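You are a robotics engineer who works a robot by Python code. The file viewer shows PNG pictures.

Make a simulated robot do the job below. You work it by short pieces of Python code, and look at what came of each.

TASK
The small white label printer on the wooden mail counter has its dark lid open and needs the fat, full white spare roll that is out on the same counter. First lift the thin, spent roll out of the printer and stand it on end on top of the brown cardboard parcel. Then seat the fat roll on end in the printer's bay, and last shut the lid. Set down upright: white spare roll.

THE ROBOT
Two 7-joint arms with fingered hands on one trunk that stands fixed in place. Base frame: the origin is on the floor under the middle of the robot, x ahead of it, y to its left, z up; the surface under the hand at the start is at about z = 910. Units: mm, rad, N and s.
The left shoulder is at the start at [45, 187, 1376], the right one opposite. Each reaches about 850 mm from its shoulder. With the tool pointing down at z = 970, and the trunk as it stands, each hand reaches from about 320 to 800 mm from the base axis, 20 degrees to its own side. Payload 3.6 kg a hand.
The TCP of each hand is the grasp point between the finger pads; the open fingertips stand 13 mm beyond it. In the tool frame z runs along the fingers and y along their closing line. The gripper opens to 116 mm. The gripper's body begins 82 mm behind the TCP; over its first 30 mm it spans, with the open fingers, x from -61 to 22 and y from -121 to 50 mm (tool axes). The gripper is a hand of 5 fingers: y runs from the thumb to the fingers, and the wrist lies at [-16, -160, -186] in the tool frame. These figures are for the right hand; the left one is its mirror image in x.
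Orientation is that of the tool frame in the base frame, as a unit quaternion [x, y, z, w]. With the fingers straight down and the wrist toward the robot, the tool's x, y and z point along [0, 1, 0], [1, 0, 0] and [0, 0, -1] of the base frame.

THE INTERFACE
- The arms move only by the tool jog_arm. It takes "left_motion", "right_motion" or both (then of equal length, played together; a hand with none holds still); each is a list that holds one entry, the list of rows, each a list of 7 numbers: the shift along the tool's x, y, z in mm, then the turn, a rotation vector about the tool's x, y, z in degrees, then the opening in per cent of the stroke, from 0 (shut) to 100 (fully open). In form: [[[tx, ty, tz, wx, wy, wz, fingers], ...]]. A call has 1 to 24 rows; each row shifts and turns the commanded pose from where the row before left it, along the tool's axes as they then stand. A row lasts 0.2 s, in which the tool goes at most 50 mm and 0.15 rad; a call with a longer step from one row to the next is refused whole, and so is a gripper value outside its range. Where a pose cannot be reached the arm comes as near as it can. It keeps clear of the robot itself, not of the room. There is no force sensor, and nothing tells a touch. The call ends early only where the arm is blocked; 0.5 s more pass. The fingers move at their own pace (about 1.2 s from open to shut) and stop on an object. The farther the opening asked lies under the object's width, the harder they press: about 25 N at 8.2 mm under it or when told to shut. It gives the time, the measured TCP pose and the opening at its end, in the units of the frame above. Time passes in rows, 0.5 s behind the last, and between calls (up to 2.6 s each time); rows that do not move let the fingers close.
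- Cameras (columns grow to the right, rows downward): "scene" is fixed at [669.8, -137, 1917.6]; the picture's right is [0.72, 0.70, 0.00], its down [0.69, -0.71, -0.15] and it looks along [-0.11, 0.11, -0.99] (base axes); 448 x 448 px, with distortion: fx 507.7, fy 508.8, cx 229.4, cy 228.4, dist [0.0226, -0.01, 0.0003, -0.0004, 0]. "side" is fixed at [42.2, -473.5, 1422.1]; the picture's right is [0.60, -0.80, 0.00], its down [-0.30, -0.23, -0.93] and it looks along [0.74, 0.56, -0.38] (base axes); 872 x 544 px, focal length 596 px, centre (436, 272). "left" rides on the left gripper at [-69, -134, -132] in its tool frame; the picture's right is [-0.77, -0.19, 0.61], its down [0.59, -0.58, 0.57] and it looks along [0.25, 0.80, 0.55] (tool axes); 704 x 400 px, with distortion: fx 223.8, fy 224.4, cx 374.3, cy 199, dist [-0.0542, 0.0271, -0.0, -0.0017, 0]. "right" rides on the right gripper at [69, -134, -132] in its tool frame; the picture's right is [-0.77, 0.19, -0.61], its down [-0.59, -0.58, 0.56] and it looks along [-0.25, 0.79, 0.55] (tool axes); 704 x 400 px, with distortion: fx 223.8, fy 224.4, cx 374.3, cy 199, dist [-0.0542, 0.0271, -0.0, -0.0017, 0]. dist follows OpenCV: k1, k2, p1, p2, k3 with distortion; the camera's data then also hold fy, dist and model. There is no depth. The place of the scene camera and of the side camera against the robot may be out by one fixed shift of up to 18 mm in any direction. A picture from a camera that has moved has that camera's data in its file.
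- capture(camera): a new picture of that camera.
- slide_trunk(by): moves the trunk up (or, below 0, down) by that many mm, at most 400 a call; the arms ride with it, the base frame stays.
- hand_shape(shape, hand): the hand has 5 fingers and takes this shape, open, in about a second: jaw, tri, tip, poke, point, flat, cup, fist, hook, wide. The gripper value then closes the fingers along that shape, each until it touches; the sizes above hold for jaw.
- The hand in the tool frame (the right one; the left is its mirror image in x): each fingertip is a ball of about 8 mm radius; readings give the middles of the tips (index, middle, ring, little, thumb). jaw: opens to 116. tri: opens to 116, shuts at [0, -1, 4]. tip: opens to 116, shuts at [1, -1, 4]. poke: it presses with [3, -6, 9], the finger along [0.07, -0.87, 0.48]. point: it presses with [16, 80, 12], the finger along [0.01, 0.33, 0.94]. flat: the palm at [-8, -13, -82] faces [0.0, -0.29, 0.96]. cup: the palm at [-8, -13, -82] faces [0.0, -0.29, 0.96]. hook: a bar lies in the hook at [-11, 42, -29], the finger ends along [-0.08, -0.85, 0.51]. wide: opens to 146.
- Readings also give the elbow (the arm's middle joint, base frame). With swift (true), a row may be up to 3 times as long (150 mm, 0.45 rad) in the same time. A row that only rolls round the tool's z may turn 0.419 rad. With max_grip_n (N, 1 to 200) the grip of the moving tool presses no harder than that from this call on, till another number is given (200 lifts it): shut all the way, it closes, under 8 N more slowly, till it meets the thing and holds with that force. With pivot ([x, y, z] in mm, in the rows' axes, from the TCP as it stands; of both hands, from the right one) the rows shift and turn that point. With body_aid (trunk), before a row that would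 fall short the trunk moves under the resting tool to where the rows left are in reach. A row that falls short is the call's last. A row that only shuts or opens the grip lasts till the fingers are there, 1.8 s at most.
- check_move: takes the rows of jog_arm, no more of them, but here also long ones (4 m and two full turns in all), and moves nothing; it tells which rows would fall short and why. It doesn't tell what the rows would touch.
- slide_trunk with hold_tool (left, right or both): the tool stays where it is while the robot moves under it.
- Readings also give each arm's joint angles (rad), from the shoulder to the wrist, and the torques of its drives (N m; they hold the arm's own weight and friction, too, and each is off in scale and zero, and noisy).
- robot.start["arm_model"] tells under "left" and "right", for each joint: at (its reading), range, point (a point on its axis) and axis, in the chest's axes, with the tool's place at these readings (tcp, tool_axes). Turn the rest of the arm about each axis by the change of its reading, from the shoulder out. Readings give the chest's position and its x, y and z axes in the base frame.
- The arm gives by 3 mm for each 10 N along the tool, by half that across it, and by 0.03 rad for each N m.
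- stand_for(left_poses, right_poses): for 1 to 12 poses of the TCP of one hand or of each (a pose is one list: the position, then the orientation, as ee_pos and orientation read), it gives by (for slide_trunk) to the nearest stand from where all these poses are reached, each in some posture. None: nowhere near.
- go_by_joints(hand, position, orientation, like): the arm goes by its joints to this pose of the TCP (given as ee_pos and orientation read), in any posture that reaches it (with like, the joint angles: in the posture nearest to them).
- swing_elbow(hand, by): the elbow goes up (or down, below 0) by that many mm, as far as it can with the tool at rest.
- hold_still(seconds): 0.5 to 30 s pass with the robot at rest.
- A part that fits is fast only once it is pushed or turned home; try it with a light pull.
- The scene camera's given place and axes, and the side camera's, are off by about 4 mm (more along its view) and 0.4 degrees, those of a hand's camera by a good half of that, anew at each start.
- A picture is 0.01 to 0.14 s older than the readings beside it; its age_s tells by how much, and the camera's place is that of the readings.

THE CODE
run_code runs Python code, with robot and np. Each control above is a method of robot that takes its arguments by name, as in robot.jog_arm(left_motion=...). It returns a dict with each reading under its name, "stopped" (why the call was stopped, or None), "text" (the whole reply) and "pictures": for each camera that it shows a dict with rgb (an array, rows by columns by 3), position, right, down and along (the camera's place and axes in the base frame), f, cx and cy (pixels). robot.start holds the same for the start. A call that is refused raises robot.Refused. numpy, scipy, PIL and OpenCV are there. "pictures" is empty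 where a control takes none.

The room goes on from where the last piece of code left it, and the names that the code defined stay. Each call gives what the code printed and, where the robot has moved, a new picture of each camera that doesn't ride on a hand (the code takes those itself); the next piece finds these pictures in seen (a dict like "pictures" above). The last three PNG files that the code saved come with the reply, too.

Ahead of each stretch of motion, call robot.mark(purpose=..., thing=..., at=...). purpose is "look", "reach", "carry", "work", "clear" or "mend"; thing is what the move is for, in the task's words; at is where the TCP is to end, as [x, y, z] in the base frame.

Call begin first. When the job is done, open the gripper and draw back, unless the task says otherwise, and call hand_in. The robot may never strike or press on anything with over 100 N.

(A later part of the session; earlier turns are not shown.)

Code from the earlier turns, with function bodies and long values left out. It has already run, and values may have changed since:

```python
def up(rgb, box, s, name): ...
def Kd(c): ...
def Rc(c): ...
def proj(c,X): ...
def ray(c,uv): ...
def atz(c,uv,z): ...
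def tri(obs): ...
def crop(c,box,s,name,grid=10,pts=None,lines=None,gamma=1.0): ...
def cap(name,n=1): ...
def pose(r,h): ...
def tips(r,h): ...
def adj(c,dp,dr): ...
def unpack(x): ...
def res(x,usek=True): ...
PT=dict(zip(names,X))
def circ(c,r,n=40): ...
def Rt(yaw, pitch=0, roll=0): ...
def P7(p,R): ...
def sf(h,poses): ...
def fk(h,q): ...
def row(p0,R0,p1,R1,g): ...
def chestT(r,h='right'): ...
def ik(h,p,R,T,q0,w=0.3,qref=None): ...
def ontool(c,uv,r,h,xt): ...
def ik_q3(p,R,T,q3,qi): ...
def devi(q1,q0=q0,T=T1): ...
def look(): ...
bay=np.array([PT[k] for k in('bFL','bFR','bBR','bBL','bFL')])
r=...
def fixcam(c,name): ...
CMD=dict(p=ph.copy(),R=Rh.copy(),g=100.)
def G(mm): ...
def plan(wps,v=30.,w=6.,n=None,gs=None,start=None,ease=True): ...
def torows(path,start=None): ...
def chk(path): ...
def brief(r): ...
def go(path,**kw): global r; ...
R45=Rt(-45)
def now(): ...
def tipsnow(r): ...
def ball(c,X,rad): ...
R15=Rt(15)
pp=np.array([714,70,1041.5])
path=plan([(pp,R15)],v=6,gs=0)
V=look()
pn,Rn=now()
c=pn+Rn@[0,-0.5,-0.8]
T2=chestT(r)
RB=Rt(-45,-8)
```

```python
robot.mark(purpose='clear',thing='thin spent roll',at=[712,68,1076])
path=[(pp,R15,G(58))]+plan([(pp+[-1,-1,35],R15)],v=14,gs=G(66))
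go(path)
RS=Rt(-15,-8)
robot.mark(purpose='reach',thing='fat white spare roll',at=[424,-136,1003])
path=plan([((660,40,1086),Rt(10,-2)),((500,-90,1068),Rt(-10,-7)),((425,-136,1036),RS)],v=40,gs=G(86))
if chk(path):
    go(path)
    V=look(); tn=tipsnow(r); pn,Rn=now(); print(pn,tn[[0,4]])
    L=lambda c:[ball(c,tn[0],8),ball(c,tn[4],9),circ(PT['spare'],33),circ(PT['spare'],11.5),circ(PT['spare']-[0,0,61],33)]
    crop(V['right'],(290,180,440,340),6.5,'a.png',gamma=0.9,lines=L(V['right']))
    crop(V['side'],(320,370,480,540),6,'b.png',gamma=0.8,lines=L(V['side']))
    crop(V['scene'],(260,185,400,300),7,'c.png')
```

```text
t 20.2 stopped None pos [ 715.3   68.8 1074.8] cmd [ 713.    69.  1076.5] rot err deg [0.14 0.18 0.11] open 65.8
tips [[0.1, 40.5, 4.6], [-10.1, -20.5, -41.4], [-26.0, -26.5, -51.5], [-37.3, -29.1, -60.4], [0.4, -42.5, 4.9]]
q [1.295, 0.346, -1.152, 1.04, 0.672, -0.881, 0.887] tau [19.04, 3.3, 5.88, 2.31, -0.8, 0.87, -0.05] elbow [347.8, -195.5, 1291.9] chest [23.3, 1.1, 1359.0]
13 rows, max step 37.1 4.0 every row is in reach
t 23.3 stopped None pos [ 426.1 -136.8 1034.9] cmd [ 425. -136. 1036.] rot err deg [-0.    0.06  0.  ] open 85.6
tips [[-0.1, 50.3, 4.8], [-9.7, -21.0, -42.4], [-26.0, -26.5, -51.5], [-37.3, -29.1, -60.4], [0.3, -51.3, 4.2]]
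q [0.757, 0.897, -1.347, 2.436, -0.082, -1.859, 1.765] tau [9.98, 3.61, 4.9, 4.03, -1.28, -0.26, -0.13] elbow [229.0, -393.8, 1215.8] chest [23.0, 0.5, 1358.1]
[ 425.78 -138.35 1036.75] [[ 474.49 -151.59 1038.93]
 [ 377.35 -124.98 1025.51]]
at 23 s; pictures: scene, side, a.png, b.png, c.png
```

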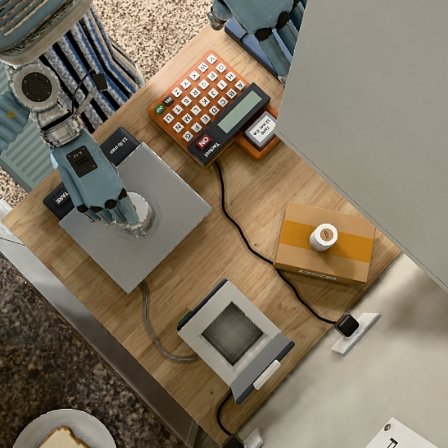

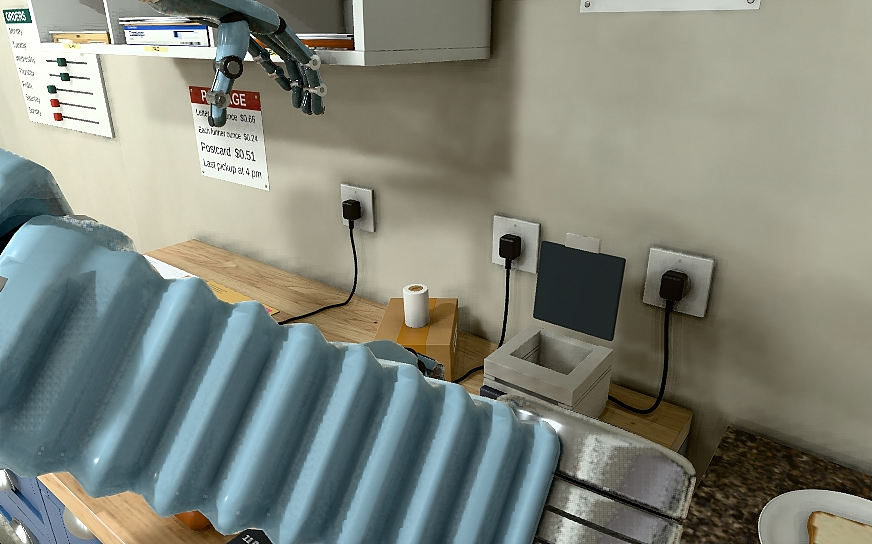

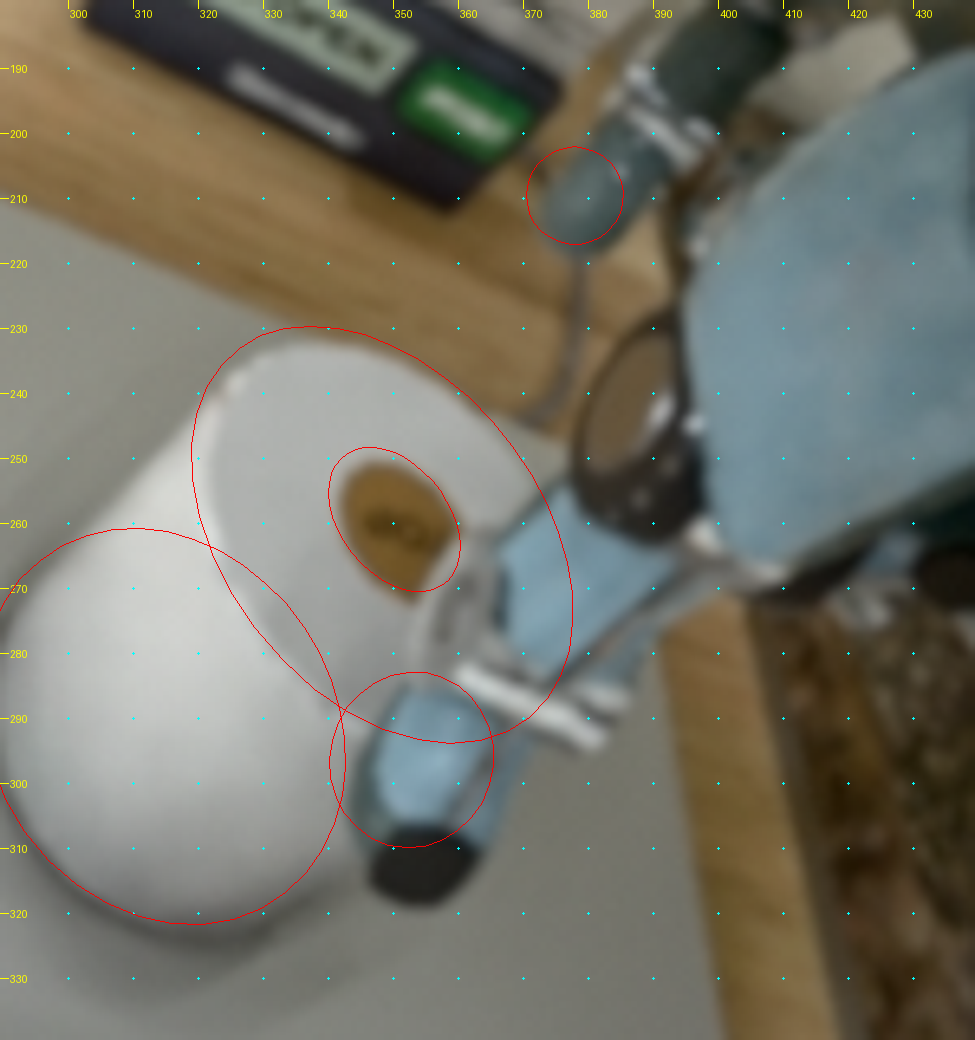

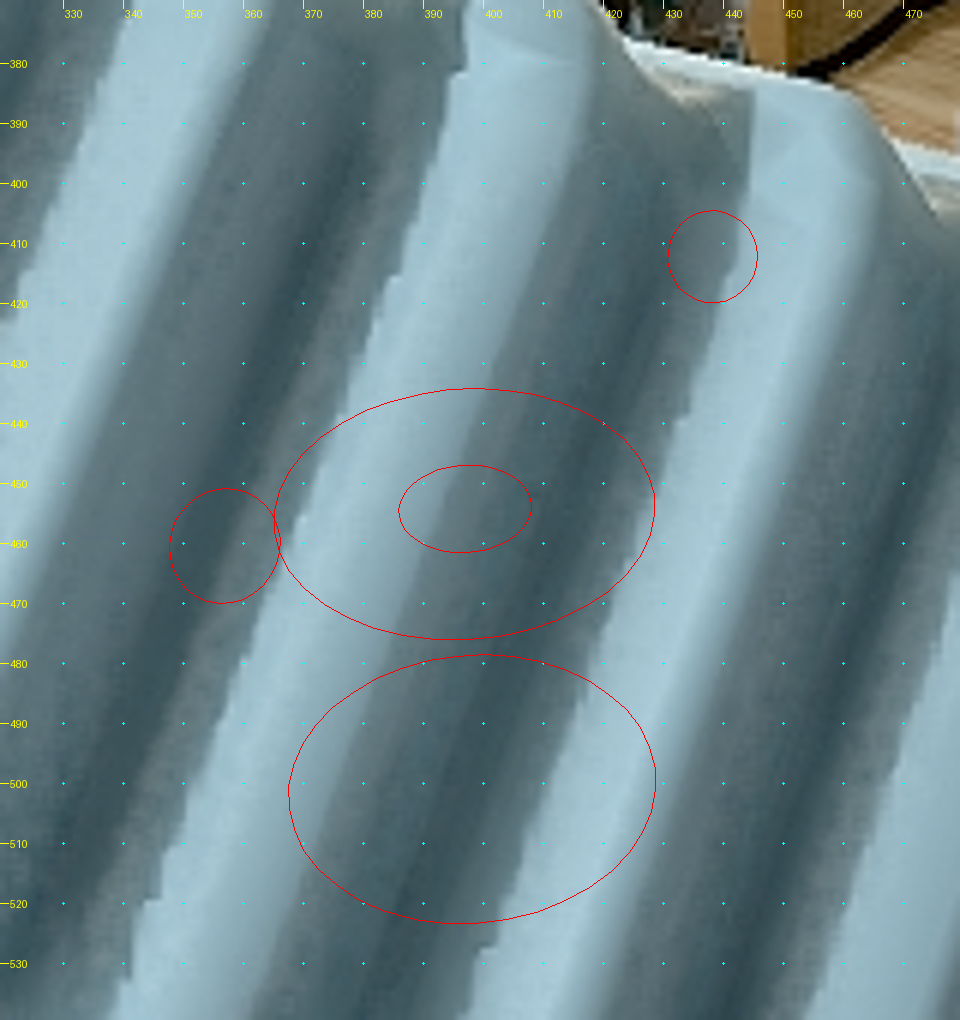

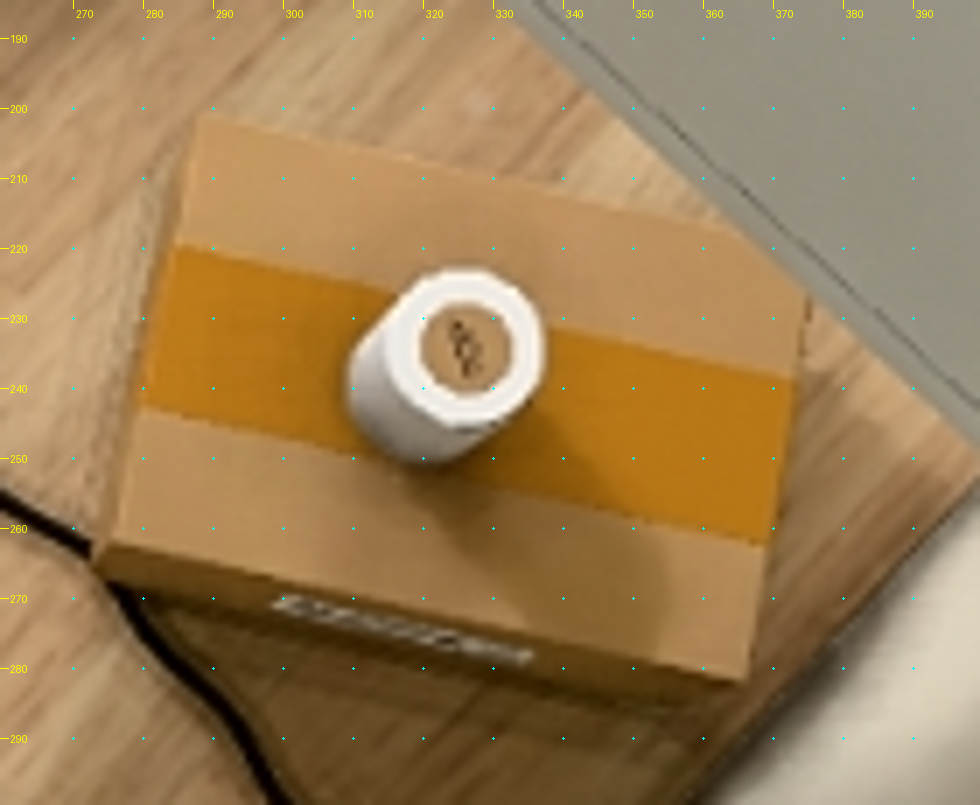

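```python
ps=np.array([423.7,-134.7,1002.5])
path=plan([(ps,RS)],v=10,gs=G(80))
go(path)
V=look(); tn=tipsnow(r); pn,Rn=now(); print(pn,tn[[0,4]])
def shifted(c,du=1.0,dv=2.7):
    c=dict(c); c['cx']+=du; c['cy']+=dv; return c
Vr=shifted(fixcam(cap('right',4),'right'))
L=lambda c:[ball(c,tn[0],7),ball(c,tn[4],8.5),circ(PT['spare'],33),circ(PT['spare'],11.5),circ(PT['spare']-[0,0,61],33)]
crop(Vr,(290,180,440,340),6.5,'a.png',gamma=0.9,lines=L(Vr))
crop(V['scene'],(80,160,180,260),9,'b.png',gamma=0.8,lines=L(V['scene']))
print(proj(V['left'],[PT['spare']]))
crop(V['left'],(600,230,704,370),7,'c.png',gamma=0.8,lines=L(V['left']))
```

```text
t 24.7 stopped None pos [ 423.3 -135.4 1002.2] cmd [ 423.7 -134.7 1002.5] rot err deg [0.01 0.23 0.09] open 81.3
tips [[0.4, 48.3, 4.9], [-9.7, -21.0, -42.4], [-26.0, -26.5, -51.5], [-37.3, -29.1, -60.4], [0.4, -49.5, 5.8]]
q [0.709, 0.869, -1.405, 2.354, -0.166, -1.801, 1.798] tau [9.23, 3.99, 4.6, 4.71, -1.34, -0.21, -0.09] elbow [219.9, -390.9, 1203.6] chest [23.6, -0.5, 1359.7]
[ 424.52 -135.8  1001.72] [[ 471.49 -147.99 1003.37]
 [ 378.   -122.92  989.31]]
[[725.34 302.22]]
at 25 s; pictures: scene, side, a.png, b.png, c.png
```

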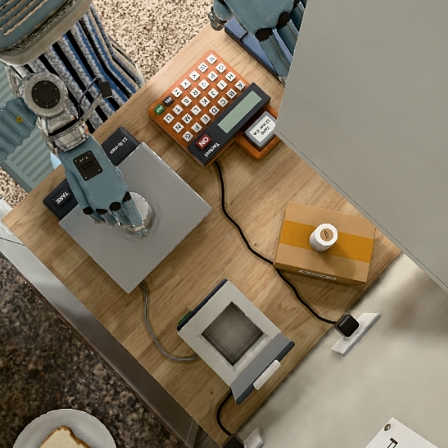

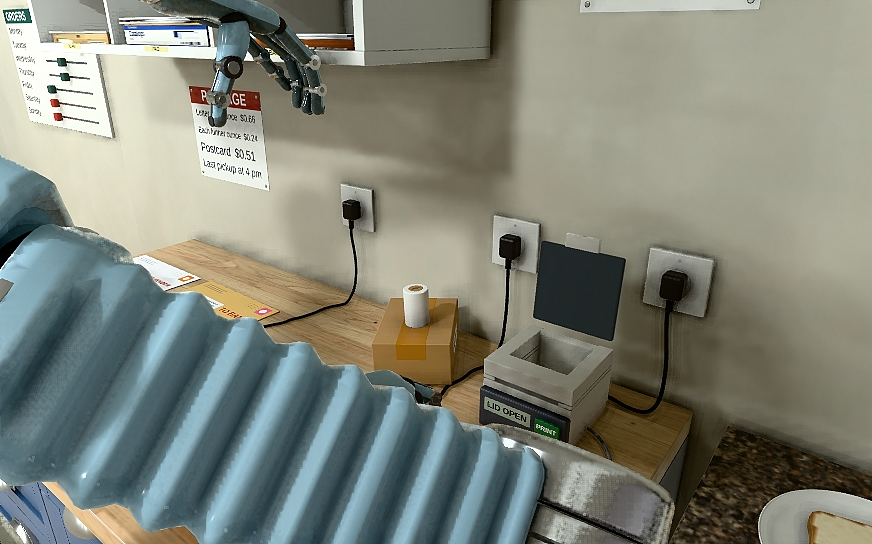

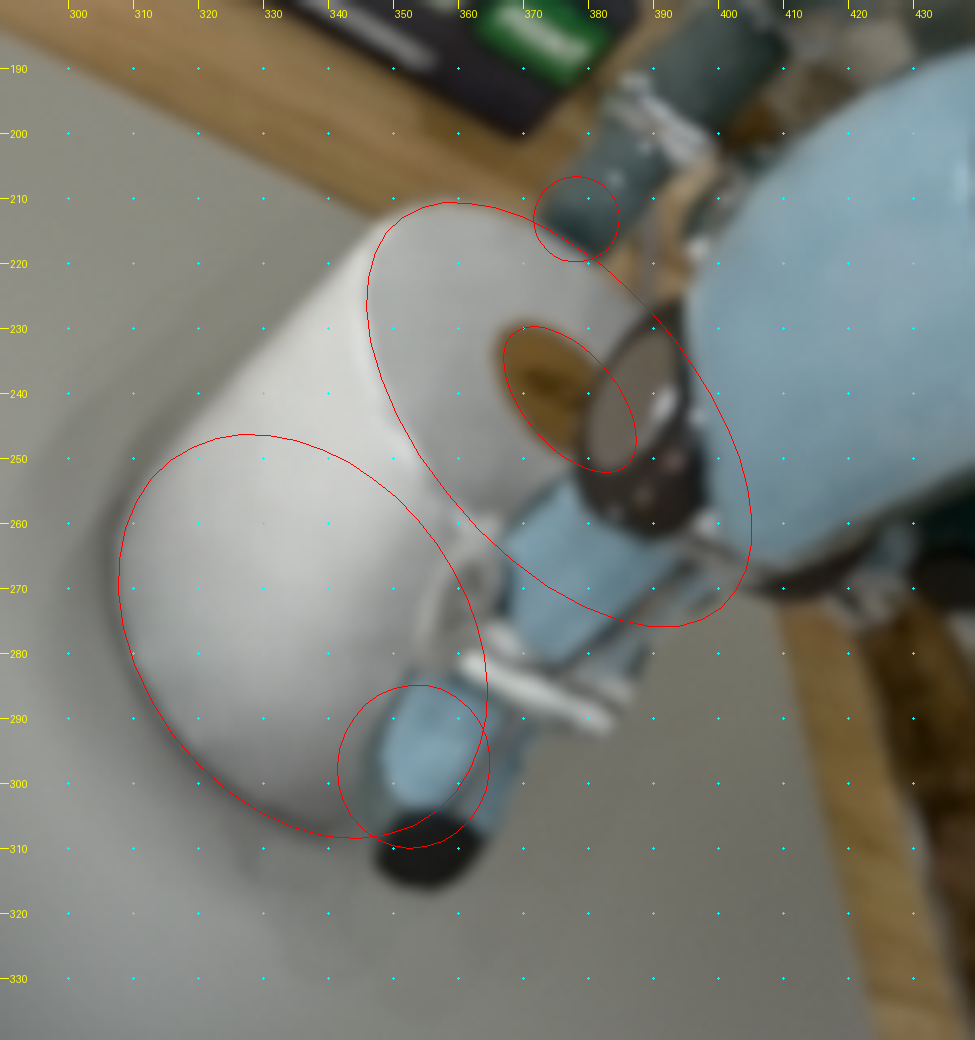

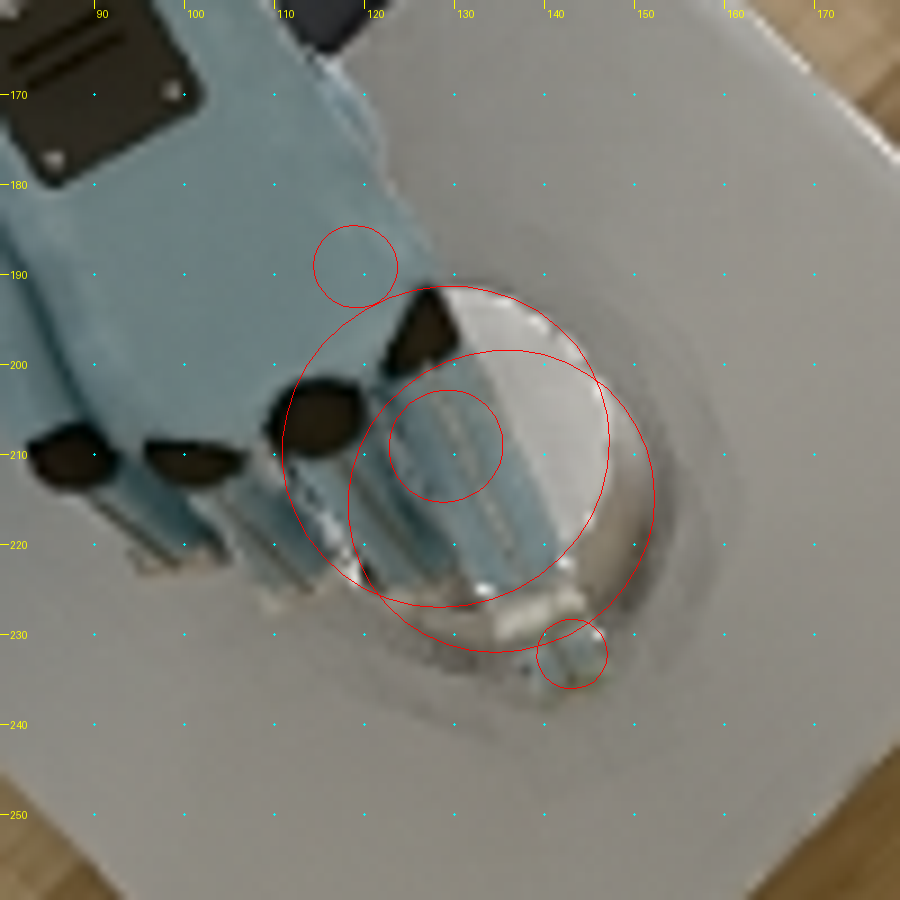

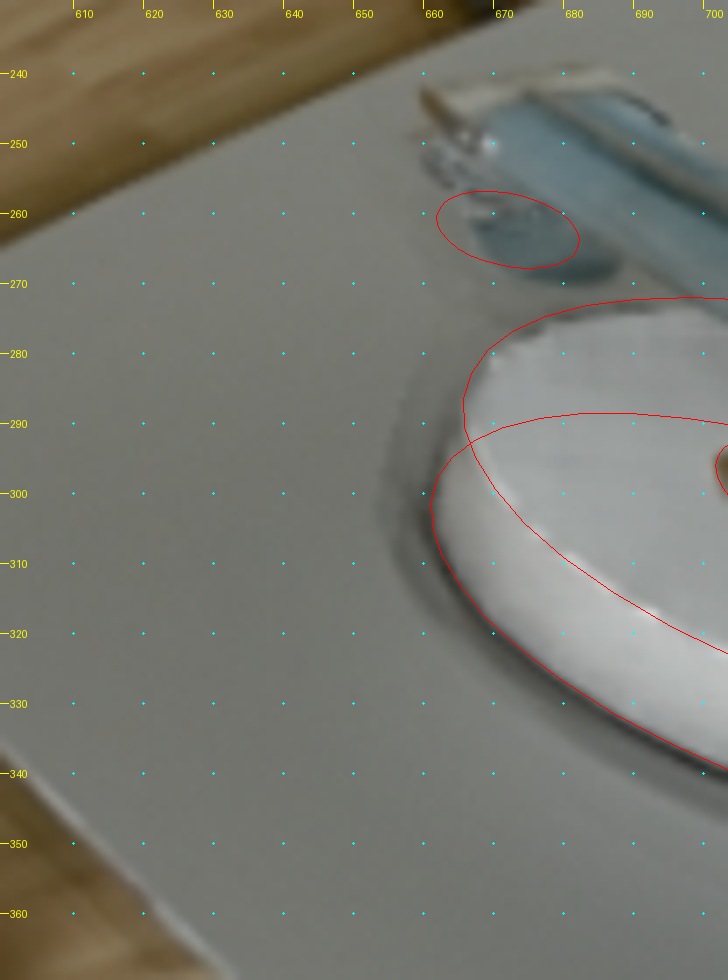

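```python
X,e=tri([(Vr,(379,213)),(V['left'],(678,264))]); print(X,e,tn[0], RS.T@(X-PT['spare']))
ps2=ps+RS@[1.3,0,0]
go([(ps2,RS,G(80)),(ps2,RS,0),(ps2,RS,0),(ps2,RS,0)],max_grip_n=14)
V=look(); tn=tipsnow(r); pn,Rn=now(); print(pn,tn[[0,4]])
Vr=shifted(fixcam(cap('right',4),'right')); Vgrip=Vr
crop(Vr,(290,180,440,340),6.5,'a.png',gamma=0.9,lines=L(Vr))
crop(V['left'],(600,230,704,370),7,'c.png',gamma=0.8,lines=L(V['left']))
```

```text
[ 467.4  -147.36 1006.64] [[1.2, 0.7], [-1.9, 0.1]] [ 471.49 -147.99 1003.37] [ 0.38 44.15  8.08]
t 26.6 stopped None pos [ 424.7 -133.5 1004.3] cmd [ 424.04 -133.44 1002.5 ] rot err deg [0.1 0.3 0.1] open 67.0
tips [[0.5, 39.3, 4.9], [-8.4, -19.5, -48.3], [-25.1, -27.4, -62.7], [-37.5, -27.6, -69.5], [0.7, -41.6, 5.0]]
q [0.712, 0.869, -1.398, 2.356, -0.155, -1.801, 1.794] tau [8.71, 4.3, 3.88, 4.15, -0.97, -0.04, -0.11] elbow [220.3, -390.3, 1206.4] chest [23.3, -0.6, 1359.7]
[ 424.78 -134.5  1004.23] [[ 463.14 -144.34 1004.58]
 [ 385.79 -123.24  993.77]]
at 27 s; pictures: scene, side, a.png, c.png
```

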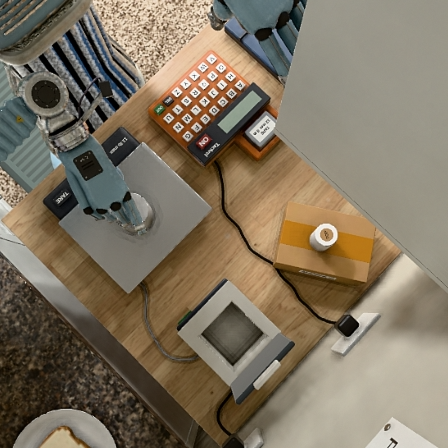

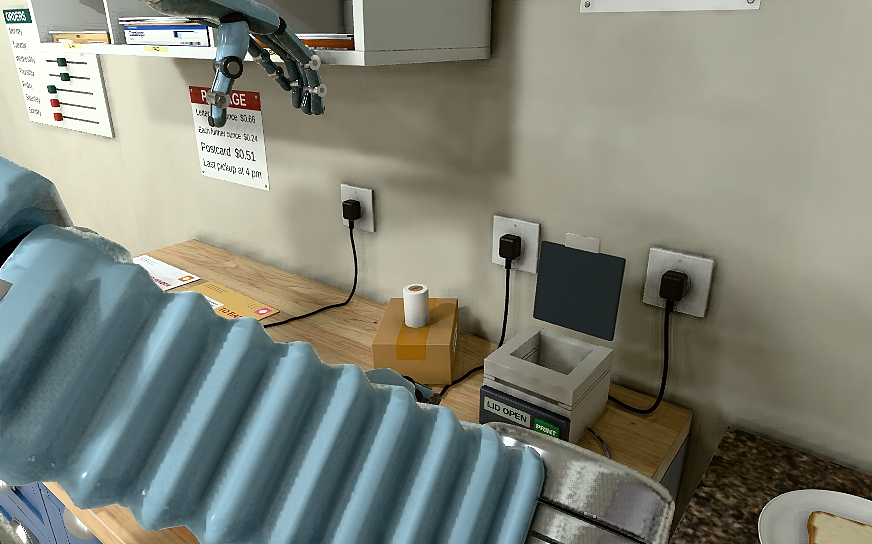

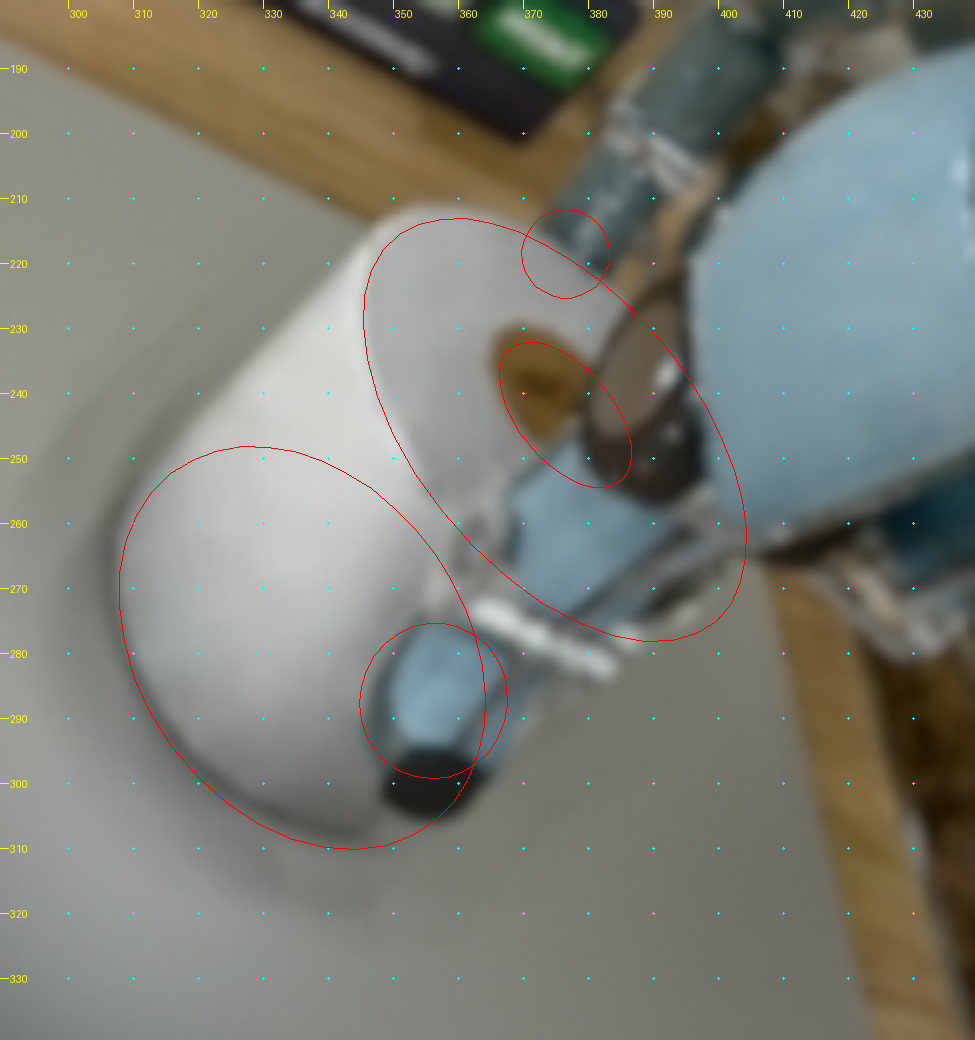

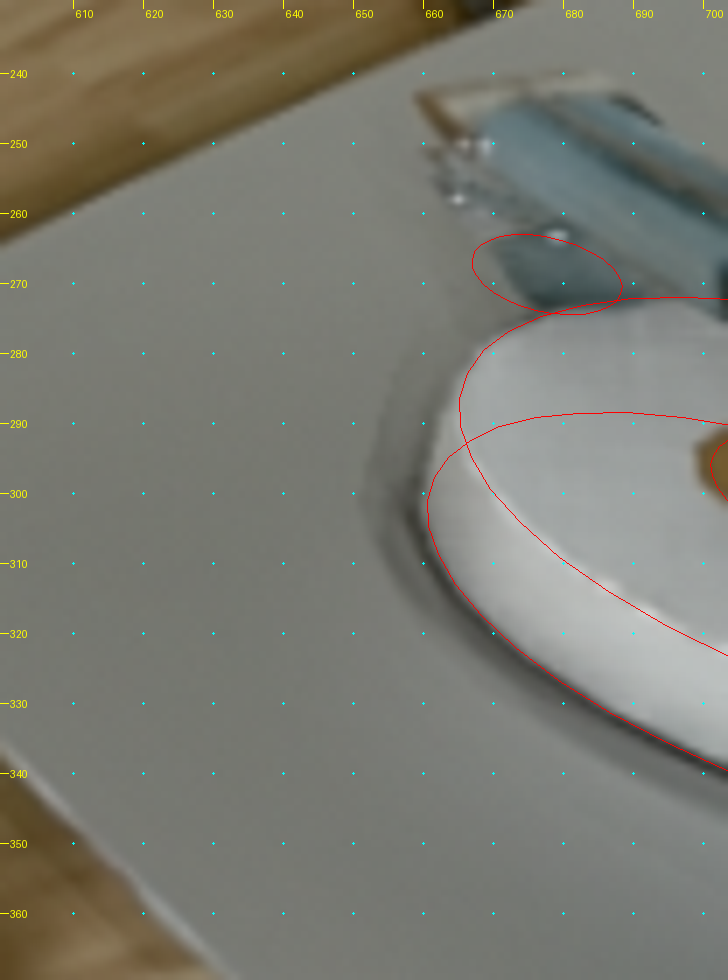

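```python
robot.mark(purpose='carry',thing='fat white spare roll',at=[712,-163,990])
path=plan([(ps2+[1,0,12],RS),(ps2+[8,-1,26],RS)],v=8,gs=0)
go(path)
V=look(); tn=tipsnow(r); pn,Rn=now(); print(pn,tn[[0,4]])
Vr=shifted(fixcam(cap('right',4),'right'))
c=pn+np.array([0,0,5.])
L2=lambda cam:[ball(cam,tn[0],7),ball(cam,tn[4],8.5),circ(c,33),circ(c,11.5),circ(c-[0,0,61],33)]
crop(Vr,(290,180,440,340),6.5,'a.png',gamma=0.9,lines=L2(Vr))
crop(V['left'],(600,230,704,370),7,'c.png',gamma=0.8,lines=L2(V['left']))
```

```text
t 28.7 stopped None pos [ 431.5 -133.6 1029. ] cmd [ 432.04 -134.44 1028.5 ] rot err deg [0.01 0.23 0.09] open 65.6
tips [[0.5, 39.3, 4.9], [-9.1, -19.8, -55.4], [-26.0, -25.8, -65.0], [-37.9, -26.9, -72.2], [-0.4, -41.7, 5.3]]
q [0.745, 0.881, -1.344, 2.4, -0.094, -1.834, 1.759] tau [9.76, 3.63, 4.99, 4.33, -1.65, -0.25, -0.05] elbow [227.7, -392.1, 1216.1] chest [23.7, -0.7, 1359.7]
[ 431.72 -133.73 1029.52] [[ 470.08 -143.58 1029.97]
 [ 392.42 -123.52 1018.63]]
at 29 s; pictures: scene, side, a.png, c.png
```

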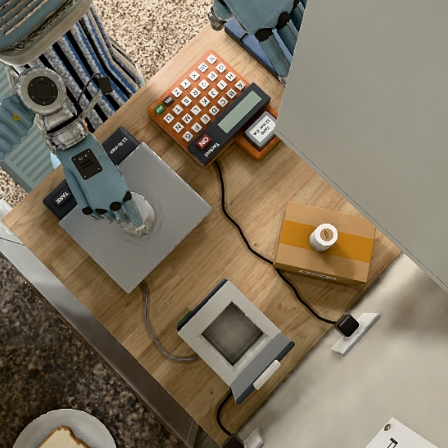

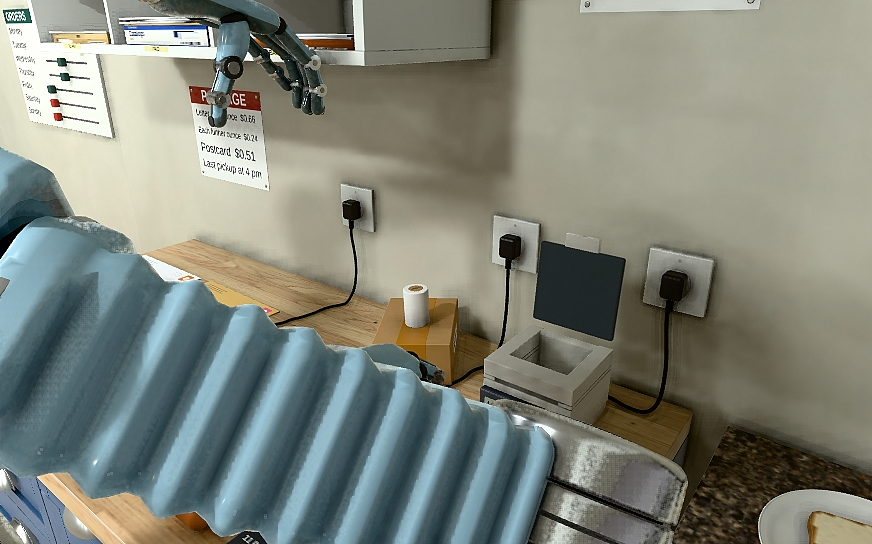

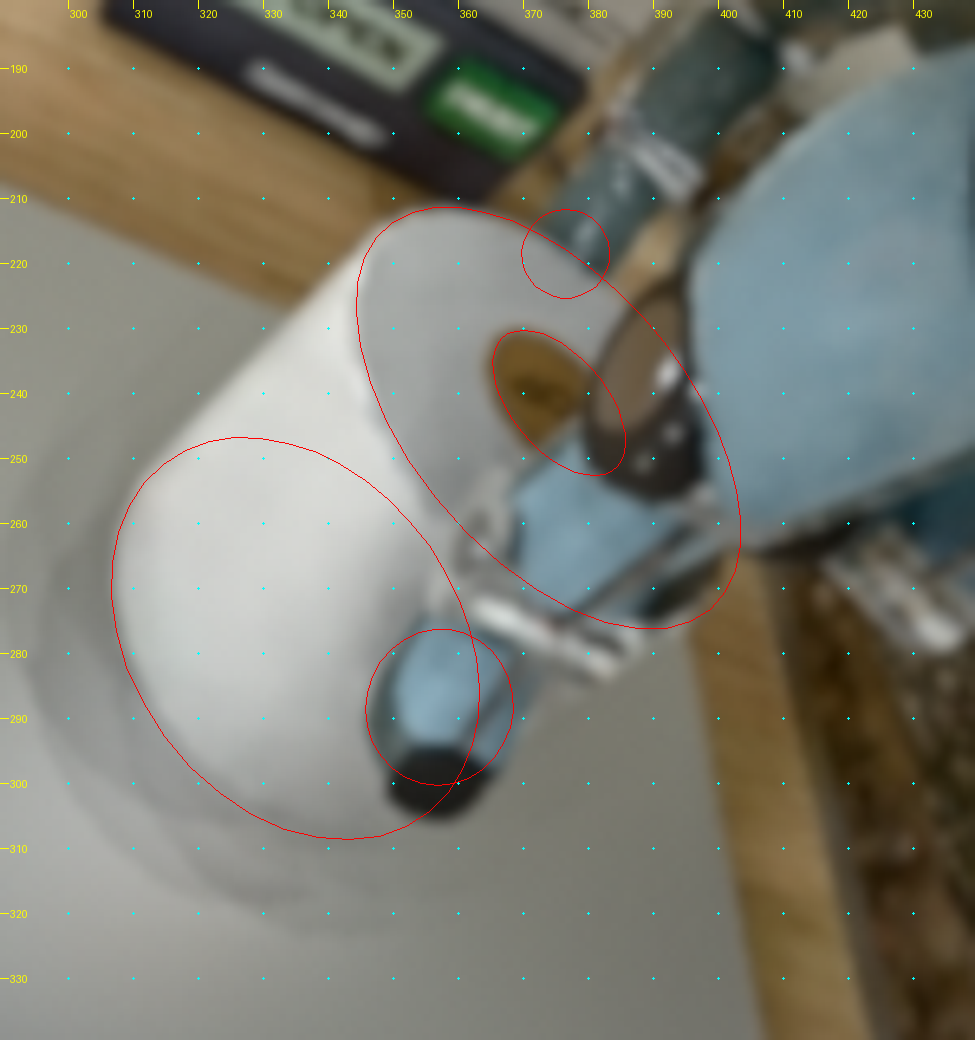

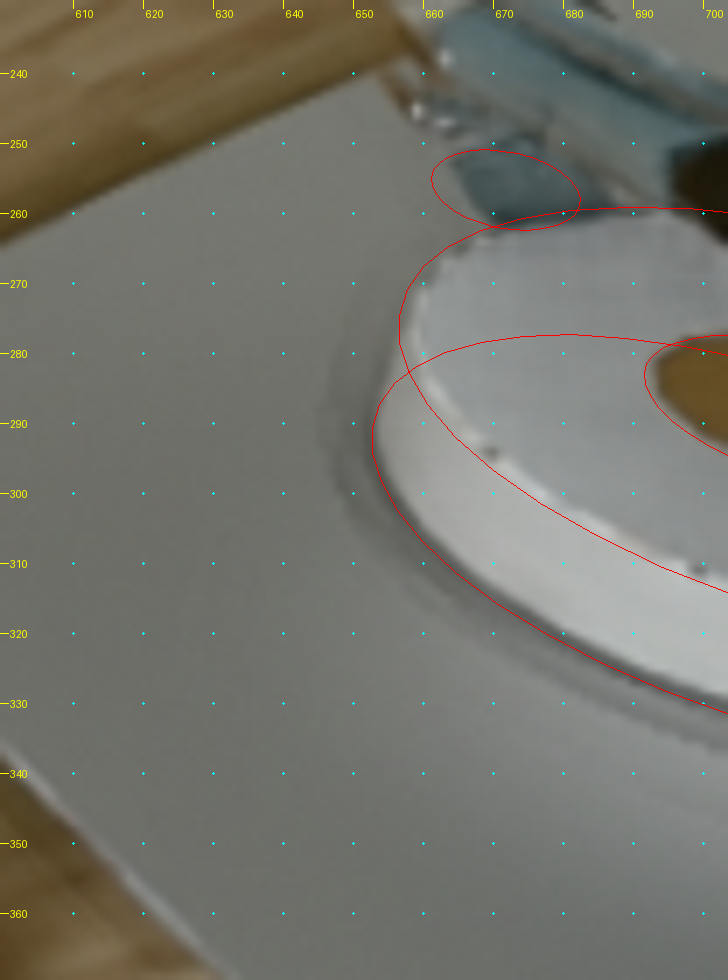

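```python
pb=np.array([713.,-161.7,1078])
path=plan([((500,-142,1072),Rt(-23,-8)),((610,-153,1090),Rt(-36,-8)),((690,-160,1088),Rt(-44,-8)),(pb,RB)],v=28,gs=0)
if chk(path):
    go(path)
    V=look(); tn=tipsnow(r); pn,Rn=now(); print(pn,tn[[0,4]])
    Vr=shifted(fixcam(cap('right',4),'right'))
    c=pn+np.array([0,0,5.])
    bc=np.array([714.5,-165.5,1009.5]); bay2=bc+42.2*np.array([[-1,1,0],[-1,-1,0],[1,-1,0],[1,1,0],[-1,1,0]])
    L2=lambda cam:[ball(cam,tn[0],7),ball(cam,tn[4],8.5),circ(c,33),circ(c,11.5),circ(c-[0,0,60.5],33),bay2]
    crop(Vr,(270,180,440,340),6,'a.png',gamma=0.9,lines=L2(Vr))
    crop(V['side'],(495,260,620,395),8,'b.png',gamma=0.7,lines=L2(V['side']))
    crop(V['scene'],(185,285,285,385),9,'c.png',gamma=0.8,lines=L2(V['scene']))
```

```text
15 rows, max step 26.7 3.1 every row is in reach
t 32.9 stopped None pos [ 713.8 -159.8 1076.4] cmd [ 713.  -161.7 1078. ] rot err deg [-0.35  0.07  0.03] open 68.4
tips [[0.5, 39.5, 4.4], [-9.0, -19.6, -56.7], [-26.0, -25.8, -65.0], [-37.9, -26.9, -72.2], [-0.5, -41.3, 5.9]]
q [1.189, 0.424, -1.072, 1.075, 0.223, -1.567, 1.634] tau [18.97, 4.57, 4.72, 3.04, -1.68, -0.05, -0.04] elbow [338.9, -231.2, 1268.4] chest [22.6, 0.4, 1358.9]
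[ 713.93 -159.85 1075.31] [[ 742.35 -187.61 1076.54]
 [ 685.24 -131.9  1063.64]]
at 33 s; pictures: scene, side, a.png, b.png, c.png
```

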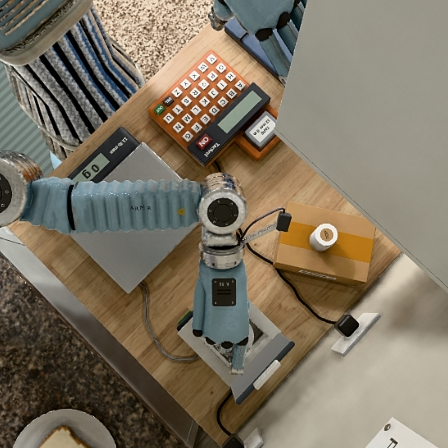

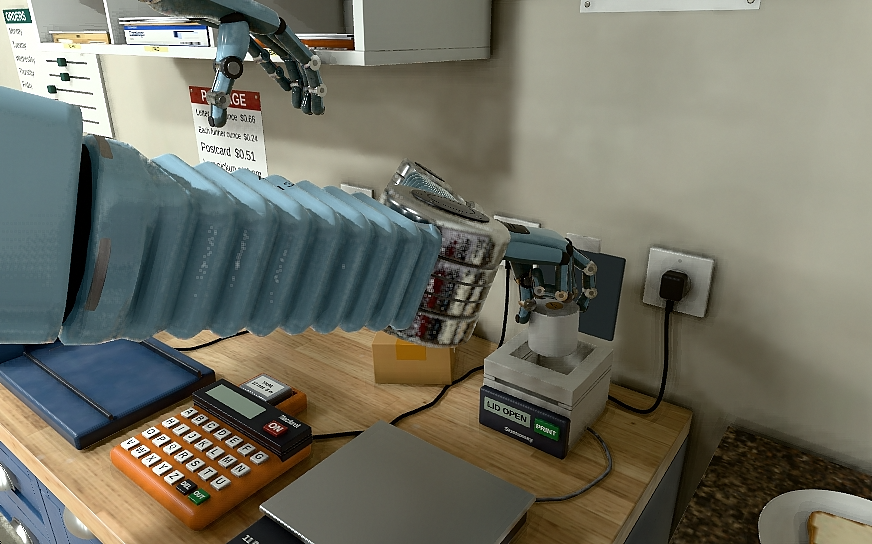

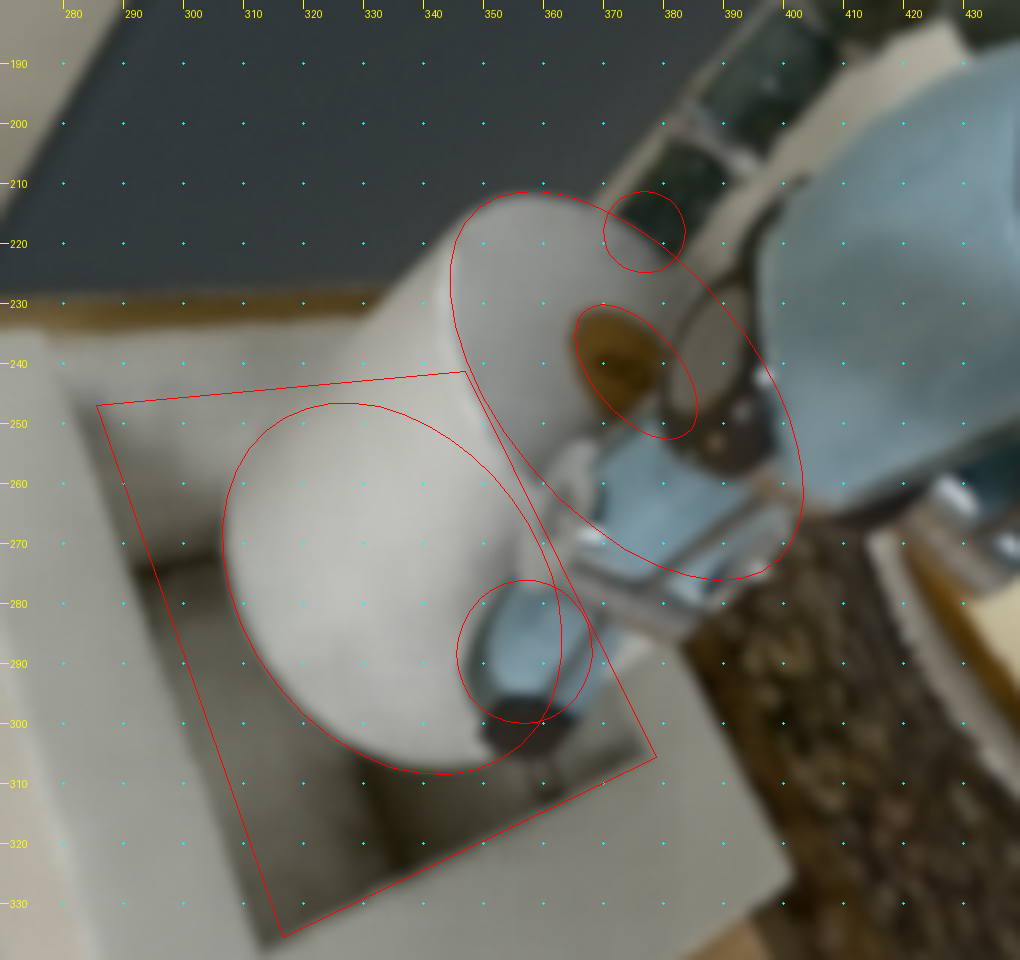

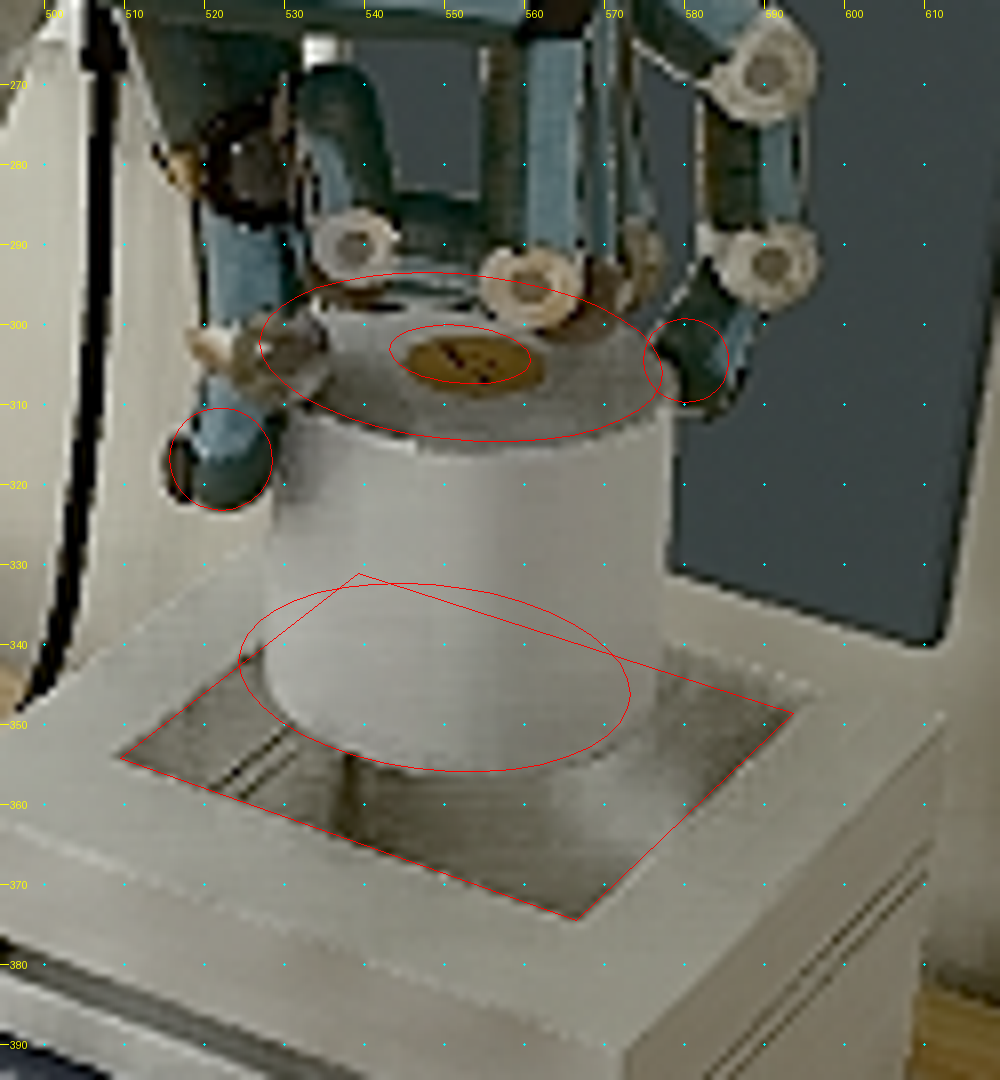

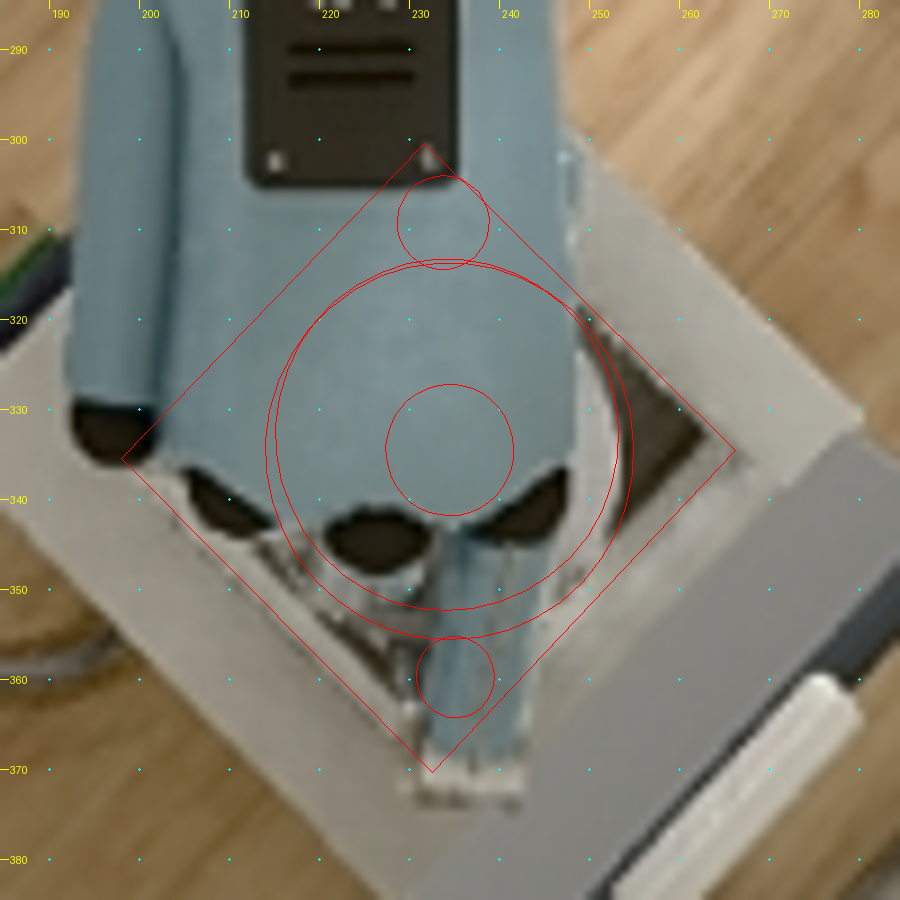

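```python
def ondiag(cam,uv,xt):
    o,v=ray(cam,uv); o=R45.T@(o-bc); v=R45.T@v
    return o+v*(xt-o[0])/v[0]
for n,uv,xt in [('DIP',(591,292.5),-4),('tip',(581.5,305.5),2),('Ttip',(522,317),2),('rolltop',(553.8,305.3),2),('cornerFL',(509,354.5),0),('cornerBR',(594,348.5),0),('botL',(527.3,344),2),('botR',(577,346),2)]:
    print(n,ondiag(V['side'],uv,xt))
print('TCP',R45.T@(pn-bc),'cmd',R45.T@(CMD['p']-bc))
```

```text
DIP [ -4.    45.08 -87.77]
tip [  2.    36.34 -66.52]
Ttip [  2.   -44.93 -54.52]
rolltop [  2.    -2.29 -69.16]
cornerFL [  0.   -60.45   0.31]
cornerBR [ 0.   60.1  -0.24]
botL [  2.   -35.11 -13.  ]
botR [ 2.   35.92 -4.81]
TCP [  3.59  -4.4  -65.81] cmd [  1.63  -3.75 -68.5 ]
at 33 s; pictures: none, as the robot has not moved
```

```python
pb2=pb+R45@[-2.0,0,0]
zs=[1074,1066,1056,1045,1034,1024,1016,1009,1004,1000,997,995,994]
path=[]
for i,z in enumerate(zs):
    p=pb+(pb2-pb)*min(1,(i+1)/2); path.append((np.array([p[0],p[1],z]),RB,0))
go(path)
V=look(); tn=tipsnow(r); pn,Rn=now(); print(pn,tn[[0,4]], R45.T@(pn-bc))
Vr=shifted(fixcam(cap('right',4),'right'))
c=np.r_[(pn+R45@[0,2,0])[:2],995.2]
crop(Vr,(300,170,450,330),6,'a.png',gamma=0.8,lines=L2(Vr))
crop(V['side'],(495,290,620,395),9,'b.png',gamma=0.7,lines=L2(V['side']))
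```

```text
t 35.8 stopped None pos [ 714.9 -162.9 1022. ] cmd [ 711.59 -163.11  994.  ] rot err deg [ 1.45  2.04 -0.17] open 65.4
tips [[0.5, 39.5, 4.4], [-9.0, -19.6, -56.7], [-26.0, -25.8, -65.0], [-37.9, -26.9, -72.2], [-2.7, -43.1, 5.2]]
q [1.145, 0.337, -1.058, 0.874, 0.199, -1.422, 1.634] tau [-9.69, -2.65, -3.11, -1.41, 4.64, -0.04, -0.43] elbow [331.4, -209.8, 1247.3] chest [18.2, 1.4, 1359.4]
[ 715.33 -163.78 1023.53] [[ 743.61 -191.71 1023.02]
 [ 683.59 -135.56 1014.15]] [  1.8   -0.63 -14.03]
at 36 s; pictures: scene, side, a.png, b.png
```

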